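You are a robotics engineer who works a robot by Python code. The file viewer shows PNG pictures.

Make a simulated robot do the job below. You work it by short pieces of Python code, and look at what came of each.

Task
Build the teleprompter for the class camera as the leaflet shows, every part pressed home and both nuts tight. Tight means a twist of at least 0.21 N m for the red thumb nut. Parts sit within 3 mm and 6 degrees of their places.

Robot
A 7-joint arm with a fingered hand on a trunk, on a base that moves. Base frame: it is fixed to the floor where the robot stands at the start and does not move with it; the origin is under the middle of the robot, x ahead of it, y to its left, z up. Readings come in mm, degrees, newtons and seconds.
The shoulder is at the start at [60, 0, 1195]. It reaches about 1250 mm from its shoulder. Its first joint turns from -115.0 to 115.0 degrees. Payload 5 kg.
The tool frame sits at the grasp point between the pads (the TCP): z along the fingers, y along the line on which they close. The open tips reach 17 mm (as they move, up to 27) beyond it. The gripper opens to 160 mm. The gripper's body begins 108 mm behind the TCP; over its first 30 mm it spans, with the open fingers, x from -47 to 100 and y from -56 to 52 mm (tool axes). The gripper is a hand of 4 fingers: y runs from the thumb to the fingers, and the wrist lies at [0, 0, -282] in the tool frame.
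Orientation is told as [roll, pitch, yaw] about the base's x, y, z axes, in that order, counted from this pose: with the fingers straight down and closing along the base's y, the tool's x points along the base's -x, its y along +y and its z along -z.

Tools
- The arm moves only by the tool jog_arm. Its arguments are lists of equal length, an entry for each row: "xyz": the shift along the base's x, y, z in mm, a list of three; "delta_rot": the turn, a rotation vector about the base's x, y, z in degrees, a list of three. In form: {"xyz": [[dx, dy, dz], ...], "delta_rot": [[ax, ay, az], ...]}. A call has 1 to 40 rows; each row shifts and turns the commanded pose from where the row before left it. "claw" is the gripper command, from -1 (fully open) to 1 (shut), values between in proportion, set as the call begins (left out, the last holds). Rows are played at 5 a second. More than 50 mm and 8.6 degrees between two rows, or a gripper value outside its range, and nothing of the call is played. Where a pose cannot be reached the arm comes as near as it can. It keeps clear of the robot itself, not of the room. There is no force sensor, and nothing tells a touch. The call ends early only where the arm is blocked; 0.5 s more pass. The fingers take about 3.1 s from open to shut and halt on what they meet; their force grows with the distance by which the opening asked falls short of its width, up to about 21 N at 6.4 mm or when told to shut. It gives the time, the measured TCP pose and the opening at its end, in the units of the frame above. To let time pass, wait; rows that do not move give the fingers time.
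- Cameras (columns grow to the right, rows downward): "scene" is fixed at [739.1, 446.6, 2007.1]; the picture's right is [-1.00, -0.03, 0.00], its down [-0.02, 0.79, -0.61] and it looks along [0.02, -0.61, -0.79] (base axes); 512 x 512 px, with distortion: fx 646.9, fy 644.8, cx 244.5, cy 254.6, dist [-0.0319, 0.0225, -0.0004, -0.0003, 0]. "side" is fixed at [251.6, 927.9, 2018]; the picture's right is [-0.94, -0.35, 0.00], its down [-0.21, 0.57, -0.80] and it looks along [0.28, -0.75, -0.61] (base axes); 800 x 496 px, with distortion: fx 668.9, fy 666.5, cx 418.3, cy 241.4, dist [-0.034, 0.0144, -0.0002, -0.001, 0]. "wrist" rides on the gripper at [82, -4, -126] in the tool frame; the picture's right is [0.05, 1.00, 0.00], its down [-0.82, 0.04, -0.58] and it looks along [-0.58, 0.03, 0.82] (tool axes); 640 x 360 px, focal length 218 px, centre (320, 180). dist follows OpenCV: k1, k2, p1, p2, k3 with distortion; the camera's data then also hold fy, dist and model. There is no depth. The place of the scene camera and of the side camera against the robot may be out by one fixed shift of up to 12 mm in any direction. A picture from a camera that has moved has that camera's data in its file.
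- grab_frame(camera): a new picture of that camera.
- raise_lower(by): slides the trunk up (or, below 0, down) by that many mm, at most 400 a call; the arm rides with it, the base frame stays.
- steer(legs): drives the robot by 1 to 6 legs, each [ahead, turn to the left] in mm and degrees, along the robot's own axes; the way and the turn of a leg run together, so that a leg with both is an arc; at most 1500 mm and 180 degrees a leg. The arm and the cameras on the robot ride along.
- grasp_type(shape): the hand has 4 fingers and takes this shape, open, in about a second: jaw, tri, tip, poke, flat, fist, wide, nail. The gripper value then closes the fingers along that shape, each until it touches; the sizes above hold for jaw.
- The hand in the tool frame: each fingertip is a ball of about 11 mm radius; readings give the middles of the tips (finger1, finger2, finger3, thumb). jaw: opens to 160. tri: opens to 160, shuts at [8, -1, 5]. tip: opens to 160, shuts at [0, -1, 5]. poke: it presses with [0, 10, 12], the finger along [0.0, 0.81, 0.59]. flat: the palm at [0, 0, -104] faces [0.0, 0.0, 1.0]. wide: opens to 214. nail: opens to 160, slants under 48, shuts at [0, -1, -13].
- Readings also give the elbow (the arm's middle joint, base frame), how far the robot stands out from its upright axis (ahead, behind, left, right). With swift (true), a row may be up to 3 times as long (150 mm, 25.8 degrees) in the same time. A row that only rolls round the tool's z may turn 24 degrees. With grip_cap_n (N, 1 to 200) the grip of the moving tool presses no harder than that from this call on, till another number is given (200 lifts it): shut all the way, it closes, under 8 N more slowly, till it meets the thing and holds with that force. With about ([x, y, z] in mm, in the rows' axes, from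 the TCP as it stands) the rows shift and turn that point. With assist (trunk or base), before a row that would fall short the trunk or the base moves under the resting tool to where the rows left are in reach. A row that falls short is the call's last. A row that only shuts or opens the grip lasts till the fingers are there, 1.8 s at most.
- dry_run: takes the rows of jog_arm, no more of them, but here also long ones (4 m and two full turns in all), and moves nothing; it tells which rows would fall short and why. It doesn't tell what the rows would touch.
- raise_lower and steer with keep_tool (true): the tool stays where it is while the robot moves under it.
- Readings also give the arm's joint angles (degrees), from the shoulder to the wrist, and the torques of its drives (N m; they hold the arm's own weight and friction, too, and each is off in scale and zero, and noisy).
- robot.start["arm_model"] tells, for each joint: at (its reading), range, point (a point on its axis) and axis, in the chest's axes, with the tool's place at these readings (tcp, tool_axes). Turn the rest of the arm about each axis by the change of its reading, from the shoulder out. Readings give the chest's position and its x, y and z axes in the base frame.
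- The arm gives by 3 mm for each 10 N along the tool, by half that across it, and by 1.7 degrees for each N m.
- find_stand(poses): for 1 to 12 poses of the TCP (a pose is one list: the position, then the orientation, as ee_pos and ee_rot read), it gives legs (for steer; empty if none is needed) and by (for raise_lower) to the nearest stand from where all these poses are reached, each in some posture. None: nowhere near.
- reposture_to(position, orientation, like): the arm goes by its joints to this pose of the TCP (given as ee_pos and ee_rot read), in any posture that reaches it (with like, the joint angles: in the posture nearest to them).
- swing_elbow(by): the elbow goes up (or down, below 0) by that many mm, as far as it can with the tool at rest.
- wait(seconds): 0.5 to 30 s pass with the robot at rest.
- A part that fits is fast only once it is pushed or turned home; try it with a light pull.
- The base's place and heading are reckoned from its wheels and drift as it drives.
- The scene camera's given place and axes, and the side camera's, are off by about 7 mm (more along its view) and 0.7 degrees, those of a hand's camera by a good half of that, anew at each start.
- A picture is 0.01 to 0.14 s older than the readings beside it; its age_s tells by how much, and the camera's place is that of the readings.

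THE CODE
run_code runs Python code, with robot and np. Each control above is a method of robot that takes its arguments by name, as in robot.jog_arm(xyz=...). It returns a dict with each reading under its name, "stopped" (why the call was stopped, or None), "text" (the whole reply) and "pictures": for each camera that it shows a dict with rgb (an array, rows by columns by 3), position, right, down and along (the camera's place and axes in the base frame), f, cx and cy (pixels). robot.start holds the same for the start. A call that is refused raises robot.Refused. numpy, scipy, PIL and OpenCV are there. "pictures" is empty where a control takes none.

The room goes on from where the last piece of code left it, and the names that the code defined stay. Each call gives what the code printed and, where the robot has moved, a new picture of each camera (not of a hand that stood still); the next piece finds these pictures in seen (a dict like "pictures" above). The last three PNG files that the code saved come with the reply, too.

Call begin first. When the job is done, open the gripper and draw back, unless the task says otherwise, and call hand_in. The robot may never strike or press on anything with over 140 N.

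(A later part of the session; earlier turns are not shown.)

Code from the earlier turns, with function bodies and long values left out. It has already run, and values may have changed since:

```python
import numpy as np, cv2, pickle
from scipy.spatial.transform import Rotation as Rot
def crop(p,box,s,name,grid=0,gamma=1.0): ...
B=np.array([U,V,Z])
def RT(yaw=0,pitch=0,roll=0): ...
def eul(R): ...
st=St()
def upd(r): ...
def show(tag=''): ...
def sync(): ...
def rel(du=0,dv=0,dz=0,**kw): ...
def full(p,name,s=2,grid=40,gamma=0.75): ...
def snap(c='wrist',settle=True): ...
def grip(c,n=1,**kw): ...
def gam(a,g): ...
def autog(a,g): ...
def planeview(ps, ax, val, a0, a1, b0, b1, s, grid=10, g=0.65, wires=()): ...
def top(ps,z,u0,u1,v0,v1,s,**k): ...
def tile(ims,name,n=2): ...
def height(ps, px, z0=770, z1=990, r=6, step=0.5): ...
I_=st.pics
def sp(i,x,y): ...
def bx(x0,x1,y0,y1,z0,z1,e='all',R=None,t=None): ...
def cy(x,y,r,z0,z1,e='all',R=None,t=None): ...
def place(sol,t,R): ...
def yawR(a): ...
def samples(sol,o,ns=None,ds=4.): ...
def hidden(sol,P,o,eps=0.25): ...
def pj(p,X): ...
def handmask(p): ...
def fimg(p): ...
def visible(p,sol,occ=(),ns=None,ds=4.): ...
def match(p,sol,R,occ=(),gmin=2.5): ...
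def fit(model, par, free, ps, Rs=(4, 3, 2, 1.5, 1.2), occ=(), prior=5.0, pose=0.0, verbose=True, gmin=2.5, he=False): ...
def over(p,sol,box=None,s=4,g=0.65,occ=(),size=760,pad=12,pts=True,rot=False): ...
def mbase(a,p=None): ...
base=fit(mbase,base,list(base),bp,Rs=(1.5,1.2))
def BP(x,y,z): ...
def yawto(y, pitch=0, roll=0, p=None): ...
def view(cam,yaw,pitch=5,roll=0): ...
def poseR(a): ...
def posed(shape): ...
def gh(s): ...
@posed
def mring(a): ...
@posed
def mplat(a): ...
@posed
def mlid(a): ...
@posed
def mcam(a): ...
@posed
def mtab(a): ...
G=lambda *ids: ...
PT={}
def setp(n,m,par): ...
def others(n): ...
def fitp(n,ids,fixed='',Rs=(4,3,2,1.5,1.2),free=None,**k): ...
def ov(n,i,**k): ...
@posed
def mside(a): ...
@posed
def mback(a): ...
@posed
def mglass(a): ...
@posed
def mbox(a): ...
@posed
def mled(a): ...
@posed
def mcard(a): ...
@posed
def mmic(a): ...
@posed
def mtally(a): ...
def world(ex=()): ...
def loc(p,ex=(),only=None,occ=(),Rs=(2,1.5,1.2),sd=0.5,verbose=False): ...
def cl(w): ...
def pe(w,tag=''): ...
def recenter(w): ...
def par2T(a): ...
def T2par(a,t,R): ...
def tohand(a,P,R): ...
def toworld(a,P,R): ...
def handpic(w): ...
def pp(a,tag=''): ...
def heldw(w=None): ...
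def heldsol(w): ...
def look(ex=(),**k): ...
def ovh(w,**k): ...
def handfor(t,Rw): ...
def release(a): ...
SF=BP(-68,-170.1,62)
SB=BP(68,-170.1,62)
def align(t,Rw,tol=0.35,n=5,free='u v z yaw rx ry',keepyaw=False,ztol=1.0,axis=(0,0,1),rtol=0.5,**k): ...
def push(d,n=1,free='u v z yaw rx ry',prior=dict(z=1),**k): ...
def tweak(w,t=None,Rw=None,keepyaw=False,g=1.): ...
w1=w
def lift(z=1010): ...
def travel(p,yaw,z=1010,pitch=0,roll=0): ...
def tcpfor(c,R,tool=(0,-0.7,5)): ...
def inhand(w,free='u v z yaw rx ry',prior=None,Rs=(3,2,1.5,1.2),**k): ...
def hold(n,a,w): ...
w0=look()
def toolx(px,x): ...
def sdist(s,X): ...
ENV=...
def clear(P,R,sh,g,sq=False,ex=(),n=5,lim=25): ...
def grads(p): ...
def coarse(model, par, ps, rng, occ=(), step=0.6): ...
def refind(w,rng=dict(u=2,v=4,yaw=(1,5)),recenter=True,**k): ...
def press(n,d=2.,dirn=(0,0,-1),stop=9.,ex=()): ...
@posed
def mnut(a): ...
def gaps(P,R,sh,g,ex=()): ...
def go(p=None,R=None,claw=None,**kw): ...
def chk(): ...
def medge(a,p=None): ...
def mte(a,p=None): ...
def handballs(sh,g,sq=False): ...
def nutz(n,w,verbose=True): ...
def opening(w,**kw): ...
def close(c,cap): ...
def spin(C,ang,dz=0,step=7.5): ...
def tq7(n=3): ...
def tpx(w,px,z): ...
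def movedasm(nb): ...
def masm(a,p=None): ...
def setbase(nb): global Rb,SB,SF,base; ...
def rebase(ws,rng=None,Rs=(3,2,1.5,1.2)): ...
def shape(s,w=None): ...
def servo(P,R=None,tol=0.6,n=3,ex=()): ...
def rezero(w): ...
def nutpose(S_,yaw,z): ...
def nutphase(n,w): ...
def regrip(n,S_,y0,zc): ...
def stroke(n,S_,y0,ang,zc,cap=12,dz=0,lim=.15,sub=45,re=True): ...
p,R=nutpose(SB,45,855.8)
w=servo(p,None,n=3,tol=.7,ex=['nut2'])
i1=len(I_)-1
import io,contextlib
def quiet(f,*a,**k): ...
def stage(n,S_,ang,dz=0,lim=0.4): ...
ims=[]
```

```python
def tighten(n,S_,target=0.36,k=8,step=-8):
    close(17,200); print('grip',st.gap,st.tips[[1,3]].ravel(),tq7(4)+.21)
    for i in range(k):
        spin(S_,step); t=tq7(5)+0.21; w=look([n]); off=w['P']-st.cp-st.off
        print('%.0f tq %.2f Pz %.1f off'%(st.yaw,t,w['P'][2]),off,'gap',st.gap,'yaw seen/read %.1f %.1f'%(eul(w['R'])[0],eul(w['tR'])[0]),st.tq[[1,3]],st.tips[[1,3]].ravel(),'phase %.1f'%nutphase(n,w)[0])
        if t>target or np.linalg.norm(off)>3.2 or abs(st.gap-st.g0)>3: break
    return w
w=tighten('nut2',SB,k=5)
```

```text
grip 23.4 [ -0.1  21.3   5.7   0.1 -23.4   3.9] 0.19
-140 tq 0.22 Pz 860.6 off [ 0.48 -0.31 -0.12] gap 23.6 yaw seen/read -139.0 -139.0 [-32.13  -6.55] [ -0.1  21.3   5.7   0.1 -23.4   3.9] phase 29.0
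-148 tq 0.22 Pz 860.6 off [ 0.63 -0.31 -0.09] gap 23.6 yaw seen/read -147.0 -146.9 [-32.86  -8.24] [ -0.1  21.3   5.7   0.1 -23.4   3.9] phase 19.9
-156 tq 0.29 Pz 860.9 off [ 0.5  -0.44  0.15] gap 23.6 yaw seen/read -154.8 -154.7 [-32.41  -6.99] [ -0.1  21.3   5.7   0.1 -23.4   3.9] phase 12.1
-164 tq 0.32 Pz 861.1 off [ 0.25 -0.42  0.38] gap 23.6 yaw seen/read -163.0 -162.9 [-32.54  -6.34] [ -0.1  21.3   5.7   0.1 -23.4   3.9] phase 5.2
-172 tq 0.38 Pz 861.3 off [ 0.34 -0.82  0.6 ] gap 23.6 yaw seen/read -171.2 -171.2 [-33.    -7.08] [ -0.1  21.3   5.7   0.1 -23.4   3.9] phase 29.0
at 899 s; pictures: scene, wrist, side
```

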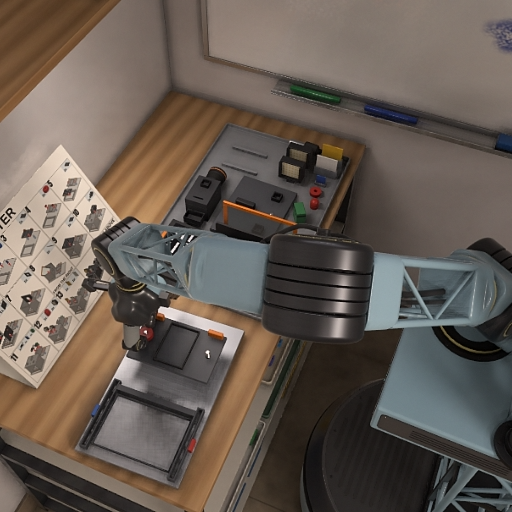

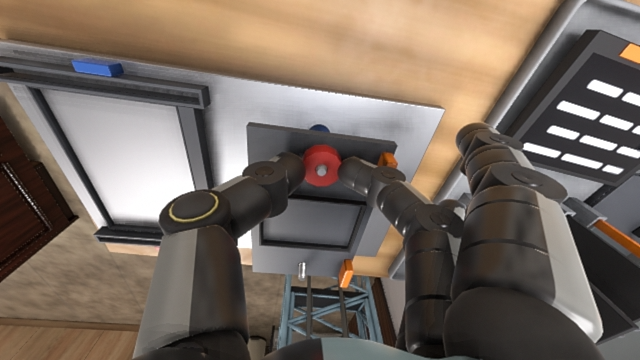

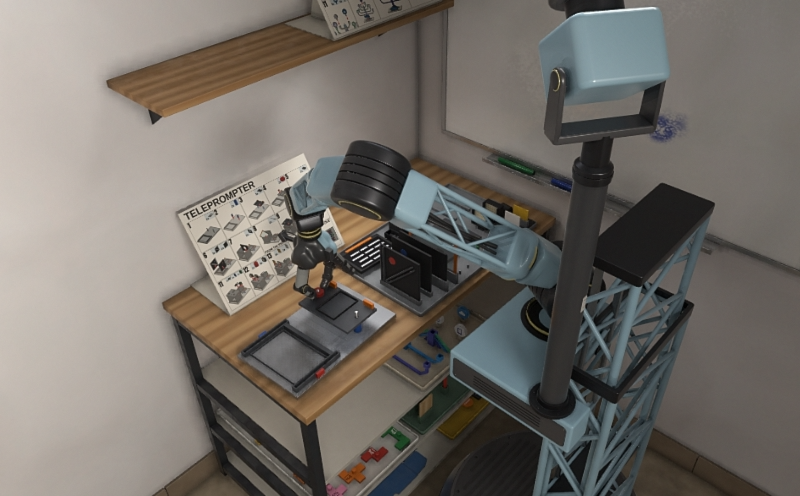

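```python
spin(SB,1.0); opening(33,grip_cap_n=200); st.allow={'nut2','plat'}; rel(dz=30,step=8); st.allow=set(); w=look(['nut2']); nutz('nut2',w); rebase([w]); pp(PT['base'])
lift(990); shape('nail',40)
a=PT['nut1']
for y in range(-240,61,15):
    R=RT(y,0,0); print(y,end=' '); clear([a['u'],a['v'],785],R,'nail',39,ex=['nut1'],n=6,lim=5)
```

```text
fit n=50 med|e|=0.30 in=0.64: z 842.08(0.31)
fit n=528 med|e|=0.29 in=0.60: u 887.42(0.33), v 308.33(0.32), yaw 3.38(0.05)
 u 887.42 v 308.33 z 794.54 yaw 3.38 rx 0.00 ry 0.00
-240 clear: rim/f2-0 -5.1, lid/thumb-0 -4.8, tray/f2-0 0.0
-225 clear: white/f1-2 -10.5, lid/thumb-0 -1.7, rim/f2-0 -1.6, tray/f2-0 0.0, r7/f2-0 0.8
-210 clear: white/f1-2 -11.2, r6/f1-0 -9.6, r7/f2-0 -6.0, rim/f1-tip -5.8, yel/f1-0 -5.3, sd/f2-0 -4.2
-195 clear: r6/f1-0 -15.0, yel/f1-0 -12.1, sd/f2-0 -11.5, white/f2-2 -11.5, r7/f2-0 -7.9, bat/thumb-1 -1.8
-180 clear: white/f2-2 -14.1, r6/f1-0 -12.1, sd/f2-0 -10.4, tally/thumb-0 -10.0, yel/f3-0 -8.5, r7/f2-0 -8.0
-165 clear: led2/f1-1 -20.6, r6/f3-0 -15.0, tally/thumb-0 -12.3, yel/f3-0 -12.0, white/f2-2 -11.7, sd/f2-0 -10.9
-150 clear: led2/f1-1 -22.6, white/f3-2 -11.1, r6/f3-0 -10.6, tally/thumb-0 -10.6, r7/f2-0 -6.0, yel/f3-0 -5.4
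-135 clear: led1/f1-2 -17.5, led2/f3-1 -14.1, white/f3-2 -9.4, mic/f3-0 -3.1, tally/thumb-0 -2.9, rim/thumb-0 -1.8
-120 clear: led2/f3-1 -22.0, led1/f1-1 -20.6, rim/thumb-0 -5.1, tray/f2-0 0.0
-105 clear: led1/f2-2 -19.5, led2/f3-0 -9.4, rim/thumb-0 -6.9, tray/f2-0 0.0
-90 clear: led1/f3-1 -17.8, lid/f1-tip -8.7, rim/thumb-0 -7.1, tray/f2-0 0.0
-75 clear: led1/f3-1 -10.8, lid/f1-tip -8.7, rim/thumb-0 -6.9, tray/f2-0 0.0
-60 clear: lid/f1-tip -8.7, rim/thumb-0 -5.1, tray/f2-0 0.0
-45 clear: lid/f1-tip -8.7, rim/thumb-0 -1.8, r7/thumb-0 -0.0, tray/f2-0 0.0, bat/f1-1 2.0, sd/thumb-0 4.0
-30 clear: bat/f1-1 -12.7, lid/f3-tip -8.7, r7/thumb-0 -6.8, sd/thumb-0 -5.5, white/thumb-2 -4.1, tray/f2-0 0.0
-15 clear: bat/f1-1 -18.0, white/thumb-2 -15.5, sd/thumb-0 -12.3, lid/f3-tip -8.7, r7/thumb-0 -7.6, tally/f2-0 -0.1
0 clear: white/thumb-2 -18.1, sd/thumb-0 -13.2, tally/f2-0 -9.1, bat/f3-1 -8.1, r7/thumb-0 -7.6, r5/thumb-1 -1.1
15 clear: bat/f3-1 -22.0, white/thumb-2 -15.7, sd/thumb-0 -12.3, tally/f2-0 -10.9, r7/thumb-0 -7.6, tray/f2-0 0.0
30 clear: led2/thumb-2 -10.8, tally/f2-0 -10.4, r7/thumb-0 -7.1, rim/f3-tip -5.8, sd/thumb-0 -4.4, white/thumb-2 -3.4
45 clear: led1/thumb-1 -9.0, led2/thumb-2 -7.9, tally/f2-0 -1.7, rim/f2-0 -1.6, r7/thumb-0 -0.9, tray/f2-0 0.0
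60 clear: led1/thumb-1 -20.9, rim/f2-0 -5.1, tray/f2-0 0.0
at 907 s; pictures: scene, wrist, side
```

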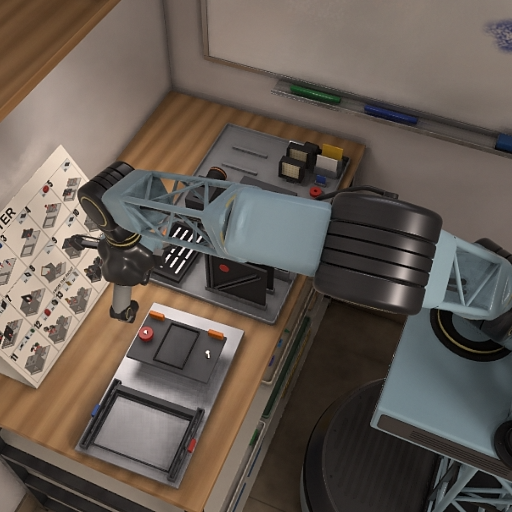

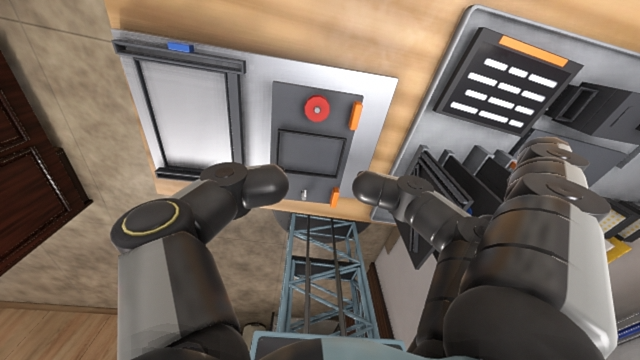

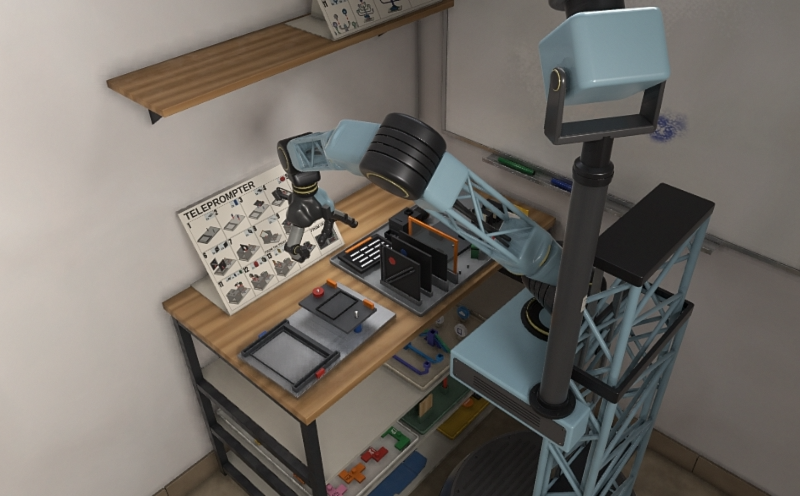

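```python
ENV['table']=[bx(724,1316,-640,406,700,780)]
ENV['pegs']=[cy(780,-235,3,786,797),cy(780,-266,3,786,797)]
for y in range(-270,76,10):
    R=RT(y,0,1.5); p=tcpfor([a['u'],a['v'],799.2],R)
    g=[gaps(p,R,'tip',37,{'nut1','tray','table'})]; st.held='x'; g.append(gaps(p,R,'tip',26,{'nut1','tray','table'})); st.held=None
    if min(g)[0]>-4: print(y,[(round(x[0],1),)+x[1:] for x in g])
```

```text
-260 [(np.float64(-1.7), 'rim', 'f2-0'), (np.float64(-0.6), 'led1', 'thumb-1')]
-250 [(np.float64(-0.5), 'rim', 'f2-0'), (np.float64(2.7), 'rim', 'f2-0')]
-240 [(np.float64(1.2), 'rim', 'f2-0'), (np.float64(4.4), 'rim', 'f2-0')]
-230 [(np.float64(3.9), 'r7', 'f2-tip'), (np.float64(-0.4), 'white', 'f1-1')]
-50 [(np.float64(2.7), 'r7', 'thumb-tip'), (np.float64(1.2), 'lid', 'f3-0')]
at 907 s; pictures: none, as the robot has not moved
```

```python
import inspect
lift(1040); shape('tip',37)
c=[795.8,-420.6,0]
yawto(-50,0,1.5,[880,-150,1040]); 
R=RT(-50,0,1.5); p=tcpfor([795.8,-420.6,900],R,(0,-1.0,5)); go([p[0],p[1],1040]); go([p[0],p[1],930])
w=look(); pe(w); show()
full(w,'a.png')
```

```text
355 P [ 795.52 -421.7   928.66] ypr [-49.96  -0.2    1.43] P-cp [-0.94 -1.66 -1.34] read-P [0.37 0.9  0.04] gap 38.2
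 p [ 795.89 -420.8   928.7 ] ypr [-50.   -0.2   1.4] err [-0.58 -0.75 -1.3 ] gap 38.2 q [   5.6   29.5  -44.   117.9   31.5   44.3 -110. ] tq [ -1.77 -27.66  -6.53 -11.27  -0.41   0.71  -0.21]
at 921 s; pictures: scene, wrist, side, a.png
```

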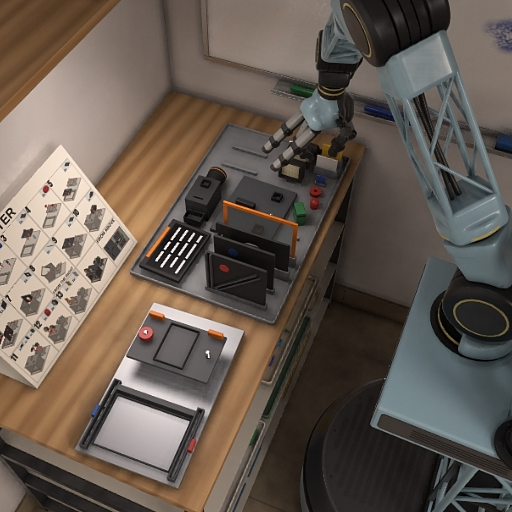

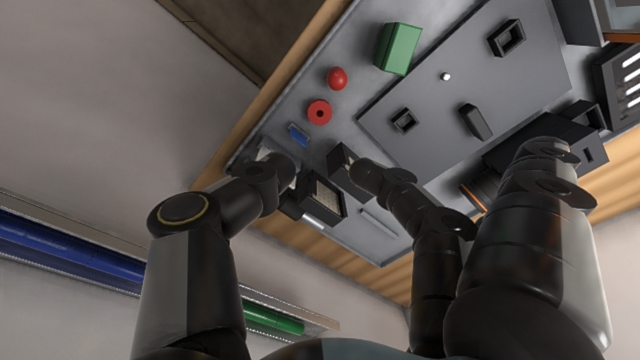

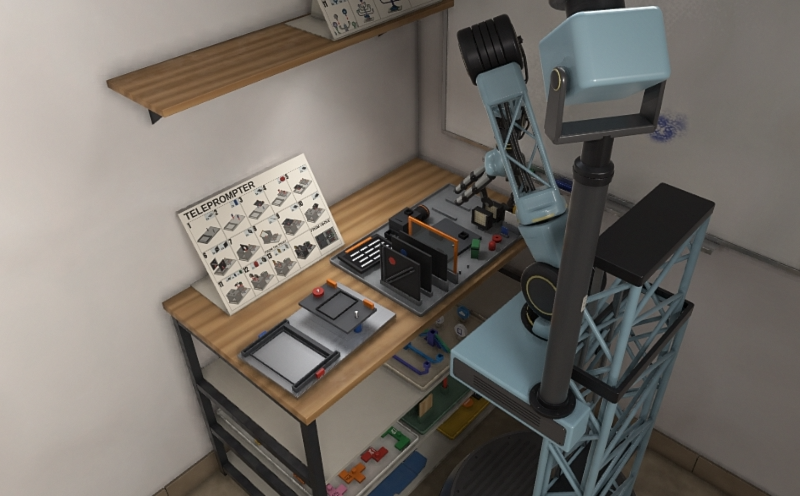

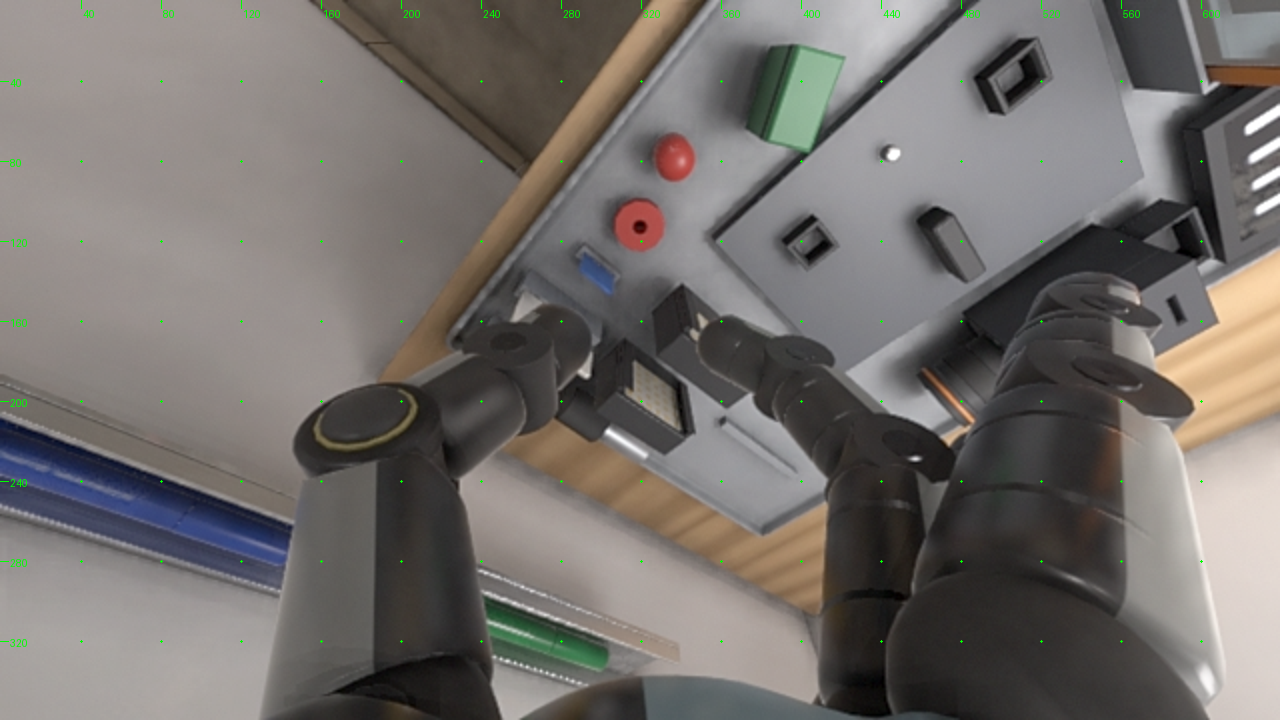

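```python
fitp('nut1',[w['id']],free='u v')
R=RT(-50,0,1.5); n=PT['nut1']; p=tcpfor([n['u'],n['v'],800],R,(0,-1.0,5)); print(p)
print(clear(p,R,'tip',37,ex=['tray']))
for y in (-50,-30,0):
    R2=RT(y,0,1.5); print(y,clear(tcpfor([1175,-330,794],R2,(0,-1.0,5)),R2,'tip',40,ex=['table']), clear(np.array([1175,-330,779.]),R2,'nail',40,ex=['table']))
w=servo(p+[0,0,40],R,n=3,tol=.5)
fitp('nut1',[w['id']],free='u v'); pe(w); print(st.tips)
tile([ov('nut1',w)],'a.png')
```

```text
nut1 fit n=52 med|e|=0.11 in=0.87: u 795.90(0.15), v -420.70(0.15)
[ 796.56 -420.14  805.02]
clear: tray/thumb-tip 1.9, r7/thumb-tip 3.0, nut1/thumb-tip 3.7, lid/f2-0 3.9, rim/thumb-0 5.0
None
clear: table/thumb-tip 1.9, rim/thumb-0 24.7
clear: table/thumb-0 -0.5, rim/thumb-1 9.8, tray/thumb-1 17.1
-50 None None
clear: table/thumb-tip 1.9
clear: table/thumb-0 -0.5, rim/thumb-1 24.1
-30 None None
clear: table/thumb-tip 1.9
clear: table/thumb-0 -0.5, rim/f1-0 24.8
0 None None
  servo 356 [  1.     1.58 -83.61] [ 0.2   0.07 -0.04]
  servo 357 [-1.52 -0.68 -1.04] [ 0.24  0.05 -0.05]
  servo 358 [0.29 0.05 0.11] [ 0.24  0.01 -0.04]
nut1 fit n=53 med|e|=0.23 in=0.83: u 795.85(0.14), v -420.57(0.14)
 358 P [ 796.27 -420.2   844.91] ypr [-49.96  -0.19   1.35] P-cp [ 0.32 -1.05 -0.43] read-P [-0.35  0.92  0.19] gap 38.2
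[[ 29.9 123.6 -13.6]
 [  0.7  29.4   6.1]
 [-30.  124.7 -14.8]
 [ -0.3 -31.    4.4]]
at 926 s; pictures: scene, wrist, side, a.png
```

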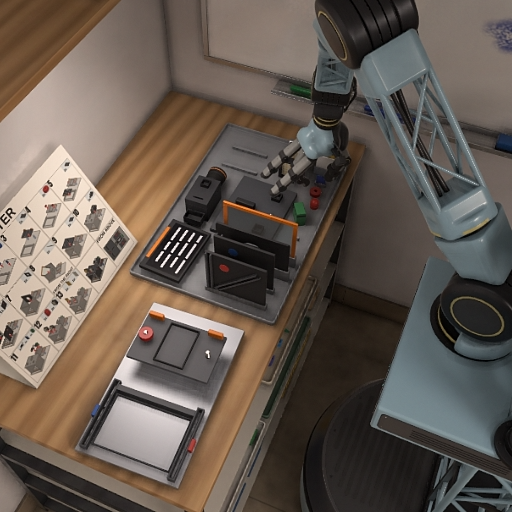

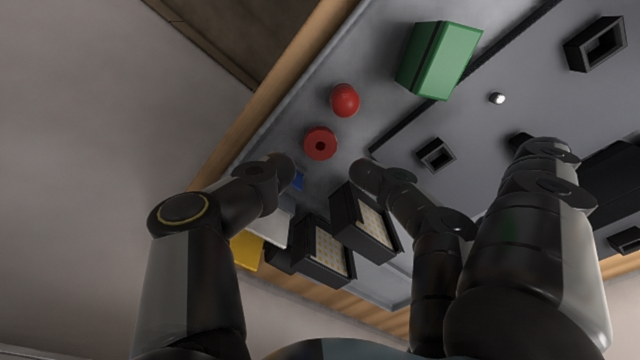

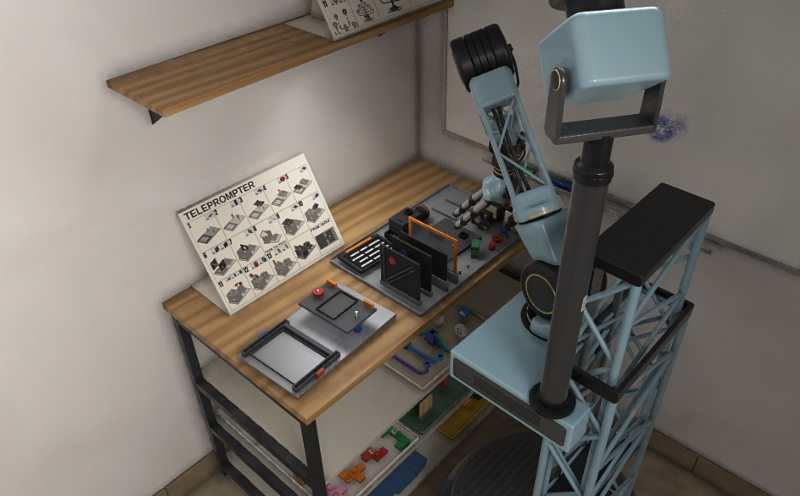

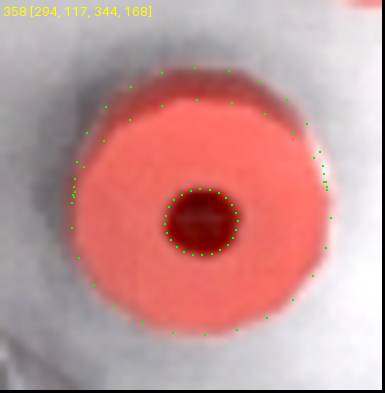

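```python
st.allow={'nut1'}
go(st.cp+(p+[0,0,12]-w['P']),step=8); w=servo(p+[0,0,12],None,n=2,tol=.5); pe(w)
go(st.cp+(p+[0,0,2]-w['P']),step=4); w=look(); pe(w); st.w=w
st.allow={'nut1','tray'}
w=press(4,1.0,stop=.6); pe(w)
crop(w,(240,90,400,220),6,'a.png',gamma=.6)
```

```text
servo 359 [-0.78  0.29  1.18] [0. 0. 0.]
  servo 360 [-0.65 -0.61  0.45] [0. 0. 0.]
 360 P [ 797.21 -419.53  816.57] ypr [-49.97  -0.17   1.45] P-cp [ 1.52 -0.65 -1.71] read-P [-0.22  1.34 -0.47] gap 38.2
 361 P [ 795.15 -421.41  808.19] ypr [-50.    -0.17   1.38] P-cp [ 0.11 -1.92 -0.55] read-P [-0.18  1.    1.21] gap 38.2
362 P [ 796.19 -421.09  806.86] give -0.3 tips [ 0.7 29.4  6.1] [ -0.3 -31.    4.4] tq [-32.79  -8.95]
363 P [ 795.81 -420.18  805.8 ] give -0.4 tips [ 0.7 29.4  6.1] [ -0.3 -31.    4.4] tq [-33.1   -8.72]
364 P [ 795.89 -420.24  804.68] give -0.5 tips [ 0.7 29.4  6.1] [ -0.3 -31.    4.4] tq [-33.6   -8.22]
365 P [ 795.88 -420.29  804.7 ] give 0.5 tips [ 0.7 29.4  6.1] [ -0.3 -31.    4.4] tq [-32.59  -8.83]
 365 P [ 795.88 -420.29  804.7 ] ypr [-50.01  -0.2    1.4 ] P-cp [ 0.83 -0.79 -0.04] read-P [ 0.06  0.7  -0.1 ] gap 38.2
at 934 s; pictures: scene, wrist, side, a.png
```

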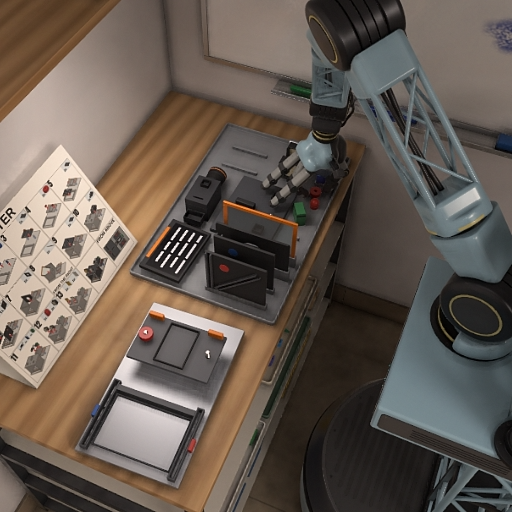

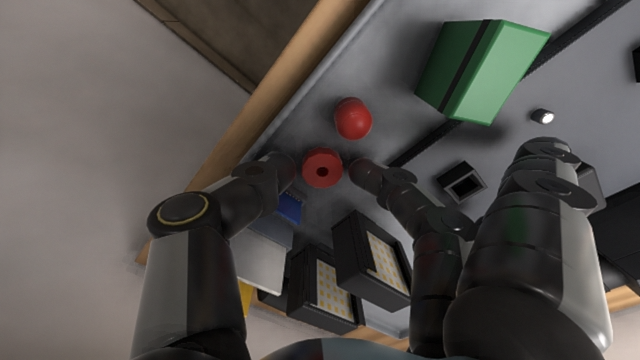

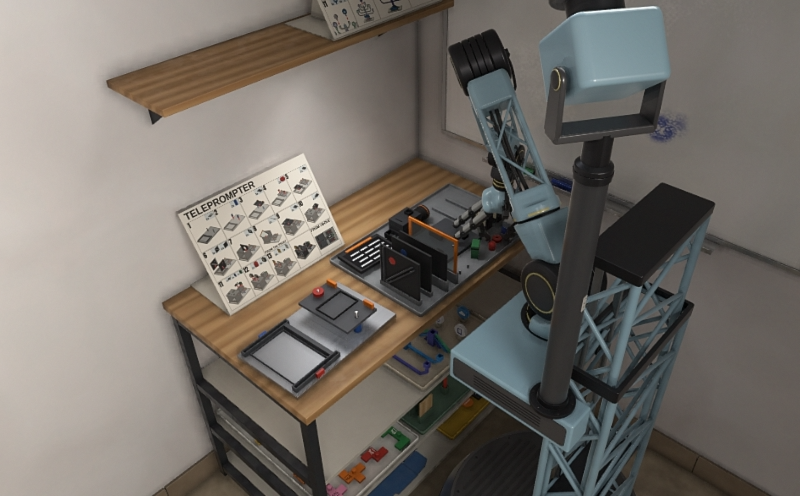

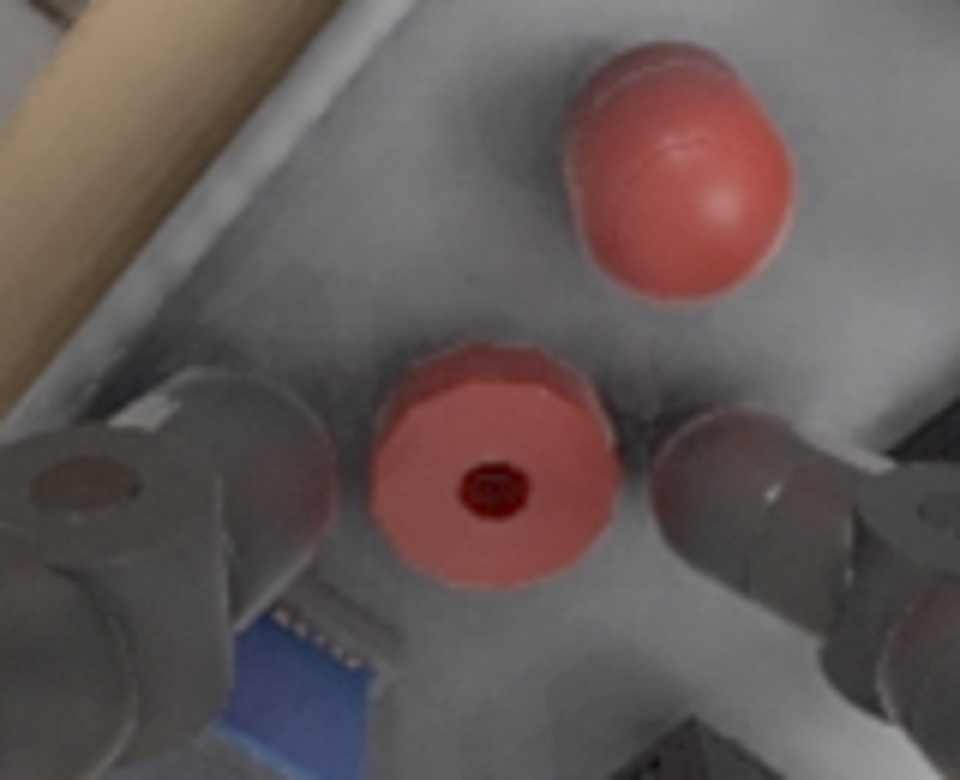

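```python
def path(pts,claw=None,step=40,rstep=7,**kw):
    # several waypoints (p,R) in one call
    xs=[];ws_=[];p=st.cp.copy();R=st.cR.copy()
    for q,Q,*s in pts:
        q=np.array(q,float); Q=R if Q is None else Q; s=s[0] if s else step
        r=Rot.from_matrix(Q@R.T).as_rotvec(degrees=True)
        n=max(1,int(np.ceil(max(np.linalg.norm(q-p)/s,np.linalg.norm(r)/rstep))))
        for i in range(n): xs.append(list(B.T@(q-p)/n)); ws_.append(list(B.T@r/n))
        p,R=q,Q
    assert len(xs)<=40,len(xs)
    if claw is not None: kw['claw']=claw
    r=upd(robot.jog_arm(xyz=xs,delta_rot=ws_,**kw))
    if r['stopped']: sync(); raise RuntimeError('stopped '+str(r['stopped']))
    st.cp=p; st.cR=R; return r
R2=RT(-30,0,1.5); pd=tcpfor([1175,-330,794.3],R2,(0,-1,5))
print(robot.dry_run(xyz=[list(B.T@np.array([0,0,85.])),list(B.T@(np.array([pd[0],pd[1],890])-st.cp-[0,0,85])),[0,0,-91]],delta_rot=[[0,0,0],[0,0,20],[0,0,0]])['text'][:400])
go(st.cp+[0,0,-.6],step=3)
t0=st.t if hasattr(st,'t') else None
grip(cl(22),grip_cap_n=5); print(st.gap); 
if st.gap>28: upd(robot.wait(seconds=.5)); print(st.gap)
if st.gap>28: upd(robot.wait(seconds=.5)); print(st.gap)
g0=st.gap
path([(st.cp+[0,0,16],None,8)]); print('lifted',st.gap)
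if st.gap>g0-2 and st.gap>23.5:
    c=st.cp.copy()
    path([([c[0],c[1],890],None,25),([c[0]+30,c[1]+7,892],None,20),([pd[0]-20,pd[1]-5,892],R2,45),([pd[0],pd[1],870],None,25),([pd[0],pd[1],815],None,28),(pd+[0,0,.6],None,8)]); st.yaw=-30
    print('there',st.gap); w=look(['nut1']); pe(w)
```

```text
every row is in reach
fingertips at the last pose, as now bent (base frame): [[1045.0, -646.0, 815.0], [990.0, -728.0, 792.0], [1083.0, -693.0, 816.0], [942.0, -765.0, 793.0]]
27.1
lifted 26.0
there 27.2
 366 P [1176.54 -329.18  799.04] ypr [-29.94  -0.01   1.35] P-cp [ 1.11  0.07 -0.88] read-P [-1.26 -0.24  0.76] gap 27.2
at 941 s; pictures: scene, wrist, side
```

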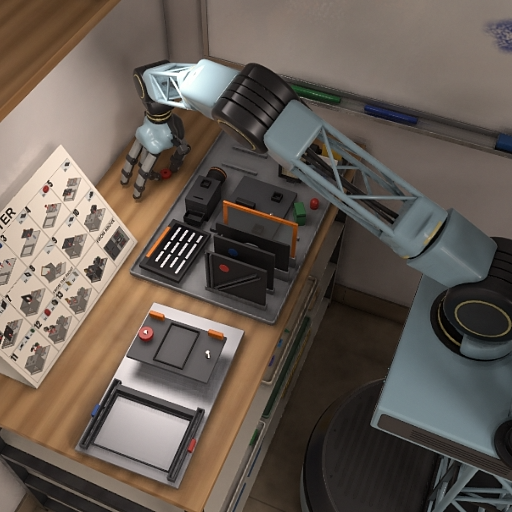

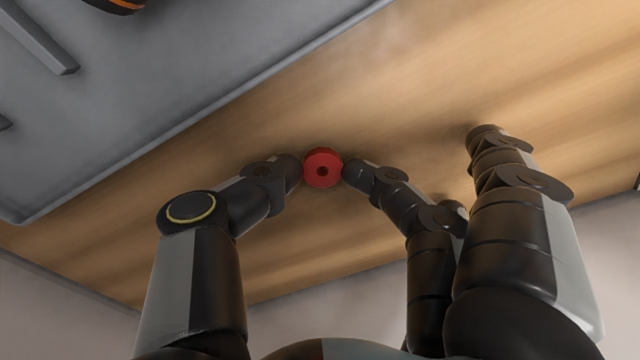

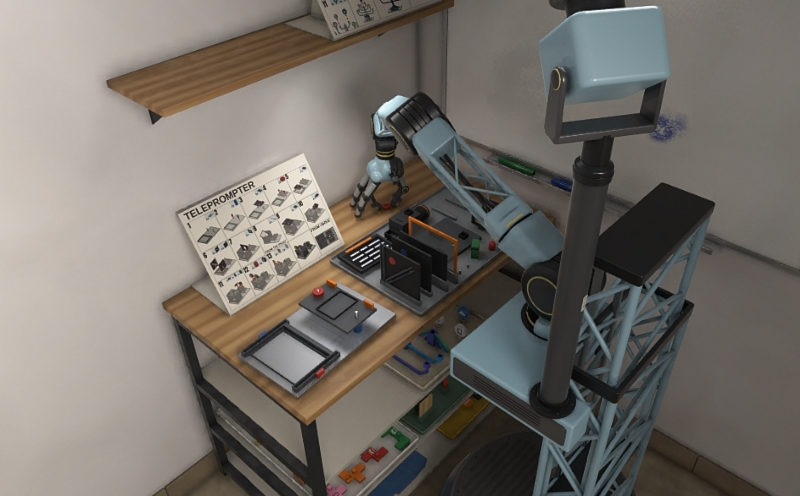

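```python
opening(42,grip_cap_n=200); 
PT['nut1'].update(u=1176.3,v=-329.8,z=780.)
st.allow={'nut1','table'}; rel(dz=30,step=10); st.allow=set()
w=look(['nut1']); fitp('nut1',[w['id']],free='u v'); pe(w)
lift(900); shape('nail',40)
for y in range(-135,60,15):
    R_=RT(y+base['yaw'],0,1.5); P_=tcpfor([SF[0],SF[1],845],R_,(0,-1,0)); print(y,end=' '); clear(P_,R_,'nail',40,ex=['nut1'],n=3)
print(SF,SB,st.tips)
```

```text
nut1 fit n=52 med|e|=0.15 in=0.92: u 1177.87(0.12), v -328.99(0.13)
 367 P [1177.11 -329.24  829.51] ypr [-30.03  -0.04   1.41] P-cp [ 1.67  0.01 -0.41] read-P [-0.32  0.1  -0.61] gap 41.9
-135 clear: plat/thumb-0 6.0, base/thumb-0 16.3, sp1/thumb-0 22.3
-120 clear: plat/f1-tip -0.0, nut2/f1-tip 14.1, base/thumb-0 16.3
-105 clear: nut2/f1-tip -3.7, base/f1-tip -3.5, plat/f3-tip 0.9
-90 clear: plat/f3-tip 5.4, nut2/f3-tip 8.0, base/thumb-0 16.3
-75 clear: nut2/f3-tip -3.7, base/f3-tip -3.5, plat/f2-0 7.0
-60 clear: plat/f2-0 7.0, nut2/f3-tip 14.1, base/thumb-0 16.3
-45 clear: plat/thumb-0 6.0, base/thumb-0 16.3, sp1/thumb-0 22.3
-30 clear: plat/thumb-0 -0.2, base/thumb-0 16.3, sp1/thumb-0 22.2
-15 clear: plat/thumb-0 -4.9, base/thumb-0 16.3, sp1/thumb-0 22.2
0 clear: plat/thumb-0 -5.4, base/thumb-0 16.3, sp1/thumb-0 22.2
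15 clear: plat/thumb-0 -4.9, base/thumb-0 16.3, sp1/thumb-0 22.2
30 clear: plat/thumb-0 -1.9, base/thumb-0 16.3, sp1/thumb-0 22.2
45 clear: plat/thumb-0 5.8, base/thumb-0 16.3, sp1/thumb-0 22.2
[829.56 134.52 856.54] [965.32 142.53 856.54] [[ 29.6 122.1 -12.6]
 [ -0.6  29.9 -12.2]
 [-30.4 125.5 -15.9]
 [  0.3 -33.8 -12.7]]
at 950 s; pictures: scene, wrist, side
```

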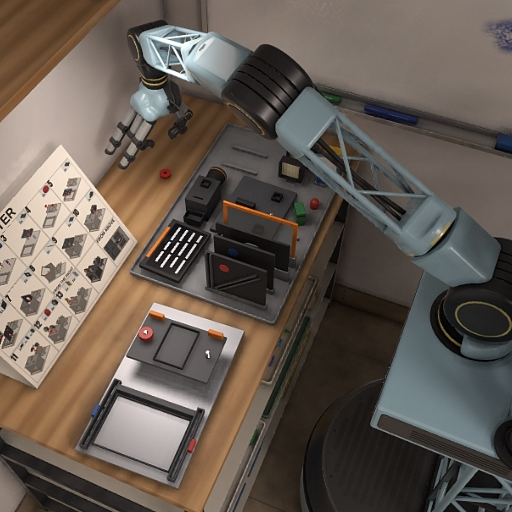

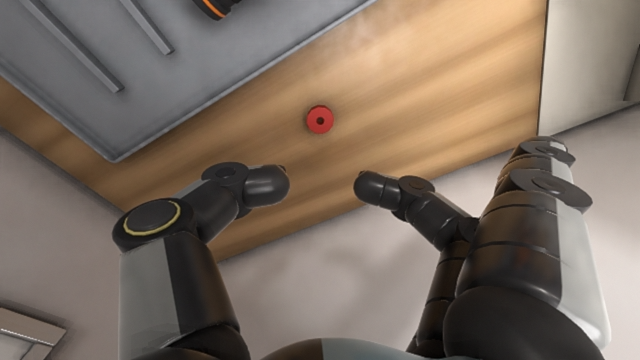

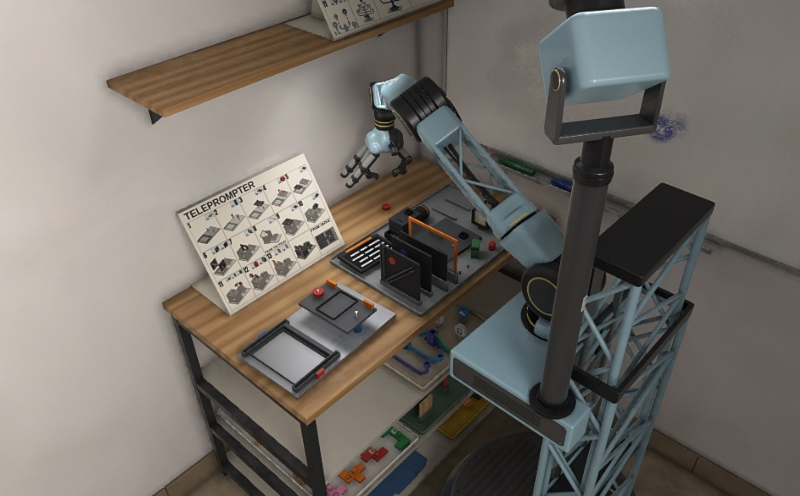

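```python
n=PT['nut1']; R=RT(-30,0,1.5); p=tcpfor([n['u'],n['v'],792],R,(0,-1.5,-12.5)); print(p)
go(p+[0,0,32],R); w=look(['nut1']); fitp('nut1',[w['id']],free='u v'); n=PT['nut1']; p=tcpfor([n['u'],n['v'],792],R,(0,-1.5,-12.5))
w=servo(p+[0,0,25],R,n=3,tol=.5,ex=['nut1']); 
st.allow={'nut1','table'}
go(st.cp+(p+[0,0,4]-w['P']),step=6); w=look(['nut1']); pe(w); st.w=w
w=press(7,1.,stop=.7,ex=['nut1']); pe(w); fitp('nut1',[w['id']],free='u v')
print(w['R'].T@(np.array([PT['nut1']['u'],PT['nut1']['v'],792])-w['P']))
crop(w,(240,110,400,240),5,'a.png',gamma=.6)
```

```text
[1178.78 -327.41  779.54]
nut1 fit n=52 med|e|=0.15 in=0.94: u 1176.92(0.12), v -329.27(0.11)
  servo 369 [-3.5  -0.05 -6.5 ] [ 0.03 -0.07  0.01]
  servo 370 [ 0.16  0.13 -0.61] [ 0.11 -0.07  0.01]
  servo 371 [-0.06  0.35 -0.15] [0.07 0.   0.03]
 372 P [1176.88 -326.52  781.81] ypr [-29.99  -0.02   1.44] P-cp [ 1.55  0.5  -1.66] read-P [-0.35 -0.13 -0.31] gap 39.3
373 P [1176.33 -328.59  781.22] give 0.4 tips [ -0.6  29.9 -12.2] [  0.3 -33.1 -14.4] tq [-48.18 -12.26]
374 P [1176.14 -327.28  779.89] give 0.1 tips [ -0.6  29.9 -12.2] [  0.3 -33.1 -14.4] tq [-48.39 -12.19]
375 P [1176.7  -327.57  779.43] give 0.6 tips [ -0.6  29.9 -12.2] [  0.3 -33.1 -14.4] tq [-47.27 -12.14]
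376 P [1176.8  -327.83  779.42] give 1.6 tips [ -0.6  29.9 -12.2] [  0.5 -32.5 -14. ] tq [-46.73 -11.73]
 376 P [1176.8  -327.83  779.42] ypr [-30.03  -0.03   1.41] P-cp [ 1.47 -0.81 -0.06] read-P [-0.35 -0.47  0.38] gap 39.4
nut1 fit n=52 med|e|=0.31 in=0.60: u 1177.25(0.14), v -329.52(0.12)
[ -1.25  -0.93 -12.61]
at 960 s; pictures: scene, wrist, side, a.png
```

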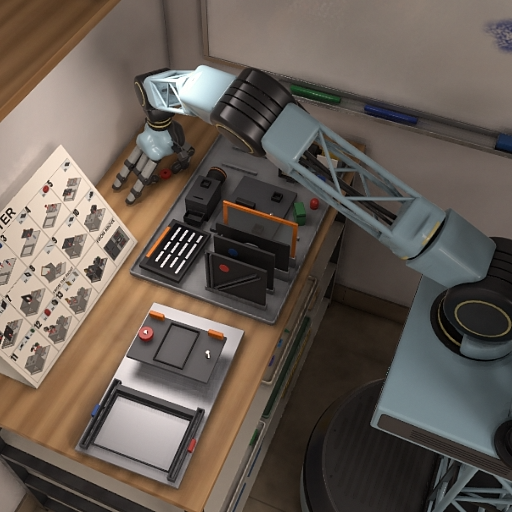

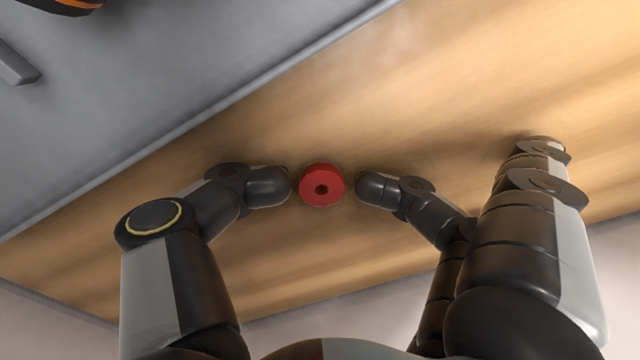

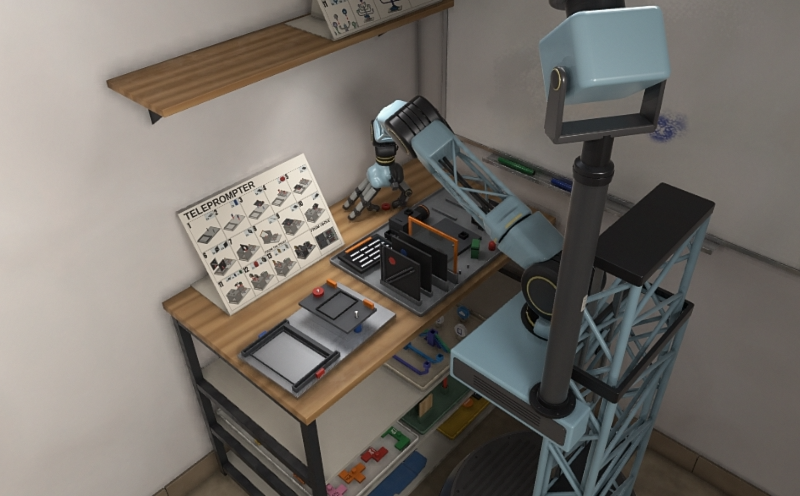

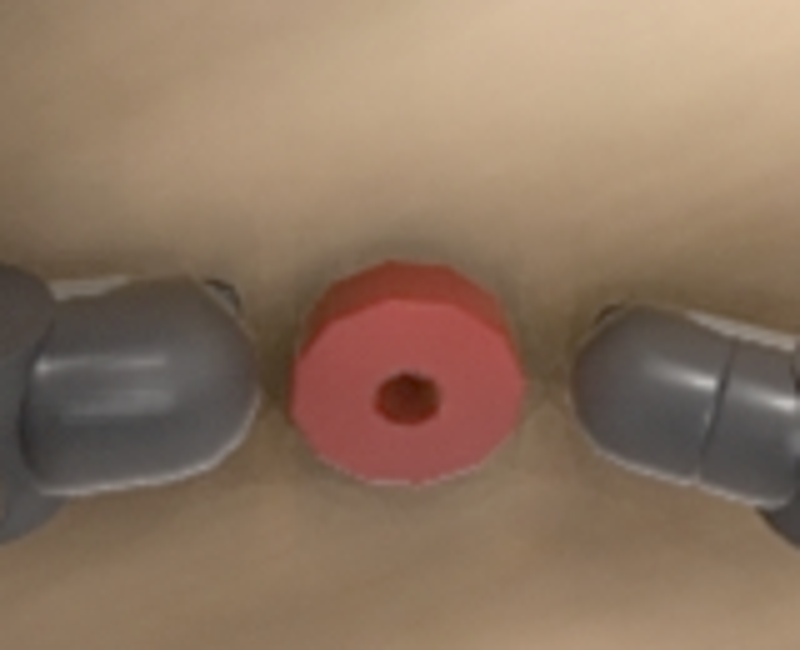

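```python
print(nutphase('nut1',w))
rel(dz=4,step=4); R=RT(-15,0,1.5); p=tcpfor([1177.05,-329.35,792],R,(0,-1.3,-12.5)); st.yaw=-15
go(st.cp+(p-w['P'])*[1,1,0],R); w=servo(p+[0,0,2.5],R,n=3,tol=.45,ex=['nut1']); st.w=w
w=press(6,1.,stop=.7,ex=['nut1']); pe(w); fitp('nut1',[w['id']],free='u v')
print(w['R'].T@(np.array([PT['nut1']['u'],PT['nut1']['v'],792])-w['P']),nutphase('nut1',w))
w0=w
grip(1,grip_cap_n=5); print(st.gap); upd(robot.wait(seconds=.5)); print(st.gap); 
w=look(['nut1']); fitp('nut1',[w['id']],free='u v'); hold('nut1',PT['nut1'],w); st.g0=st.gap
go(st.cp+[0,0,24],step=8); w1=look(); inhand(w1,prior=dict(z=1),free='u v z rx ry'); pp(heldw(w1)); print(st.gap,st.tips)
tile([crop(w0,(260,130,380,240),4,'b.png',gamma=.6) and None or cv2.resize(w0['rgb'][130:240,260:380],None,fx=3.5,fy=3.5),ovh(w1)],'a.png')
```

```text
(np.float64(11.3), np.float64(0.09))
Traceback (most recent call last):
  File "code102", line 3, in <module>
    go(st.cp+(p-w['P'])*[1,1,0],R); w=servo(p+[0,0,2.5],R,n=3,tol=.45,ex=['nut1']); st.w=w
                                      ~~~~~^^^^^^^^^^^^^^^^^^^^^^^^^^^^^^^^^^^^^^^
ValueError: need at least one array to concatenate
at 962 s; pictures: scene, wrist, side
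```

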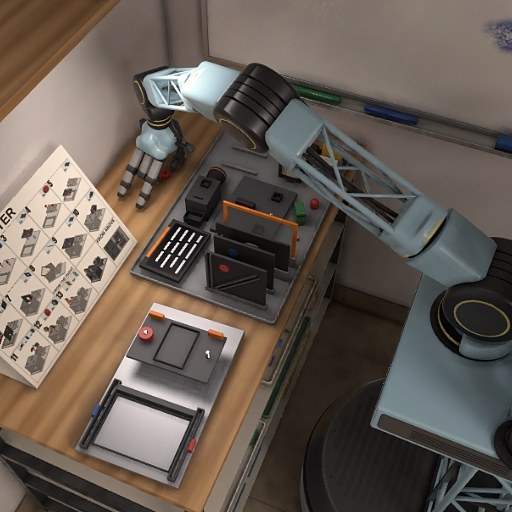

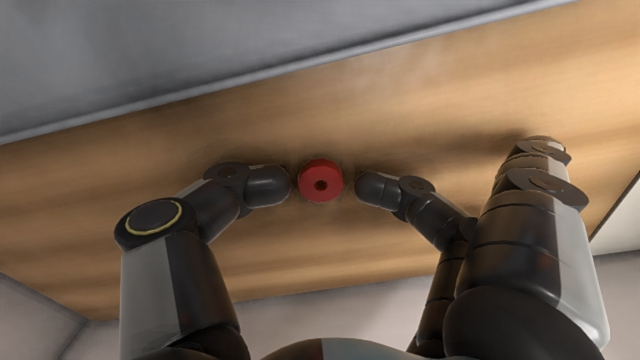

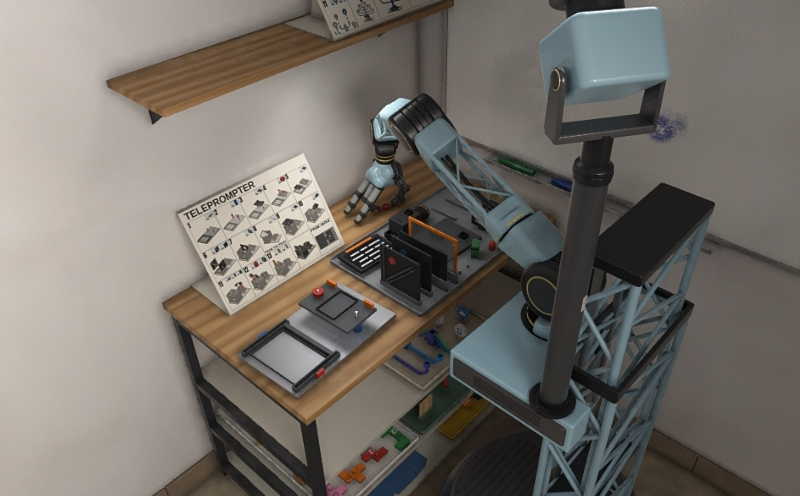

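```python
PT['nut1'].update(u=1177.05,v=-329.35)
def rawlook():
    w=snap(); w['P']=np.array(w['tp'],float); w['R']=np.array(w['tR']); return w
w=rawlook(); fitp('nut1',[w['id']],free='u v'); n=PT['nut1']
print(w['P'],st.cp,w['R'].T@(np.array([n['u'],n['v'],792])-w['P']))
p=tcpfor([n['u'],n['v'],792],R,(0,-1.3,-12.5)); print(p)
go(st.cp+(p-w['P'])*[1,1,0]+[0,0,-2.5],step=3)
for i in range(4):
    go(st.cp+[0,0,-1],step=3); print(st.p,st.p-st.cp,st.tips[[1,3]].ravel())
    if st.cp[2]<779.8: break
w=rawlook(); fitp('nut1',[w['id']],free='u v'); n=PT['nut1']; print(w['R'].T@(np.array([n['u'],n['v'],792])-w['P']))
crop(w,(240,110,400,240),5,'a.png',gamma=.6)
```

```text
nut1 fit n=52 med|e|=0.24 in=0.69: u 1177.41(0.13), v -328.52(0.13)
[1177.33 -326.76  782.4 ] [1176.   -326.97  783.48] [-0.53 -1.45 -9.64]
[1177.83 -326.95  779.54]
[1178.12 -327.63  778.5 ] [ 1.62 -0.46 -1.48] [ -0.6  29.9 -12.2   0.7 -32.6 -14.7]
[1178.28 -327.77  778.7 ] [ 1.79 -0.6  -0.28] [ -0.6  29.9 -12.2  -0.2 -32.5 -14.7]
nut1 fit n=52 med|e|=0.24 in=0.71: u 1177.87(0.13), v -329.22(0.12)
[ -0.02  -1.3  -13.33]
at 965 s; pictures: scene, wrist, side, a.png
```

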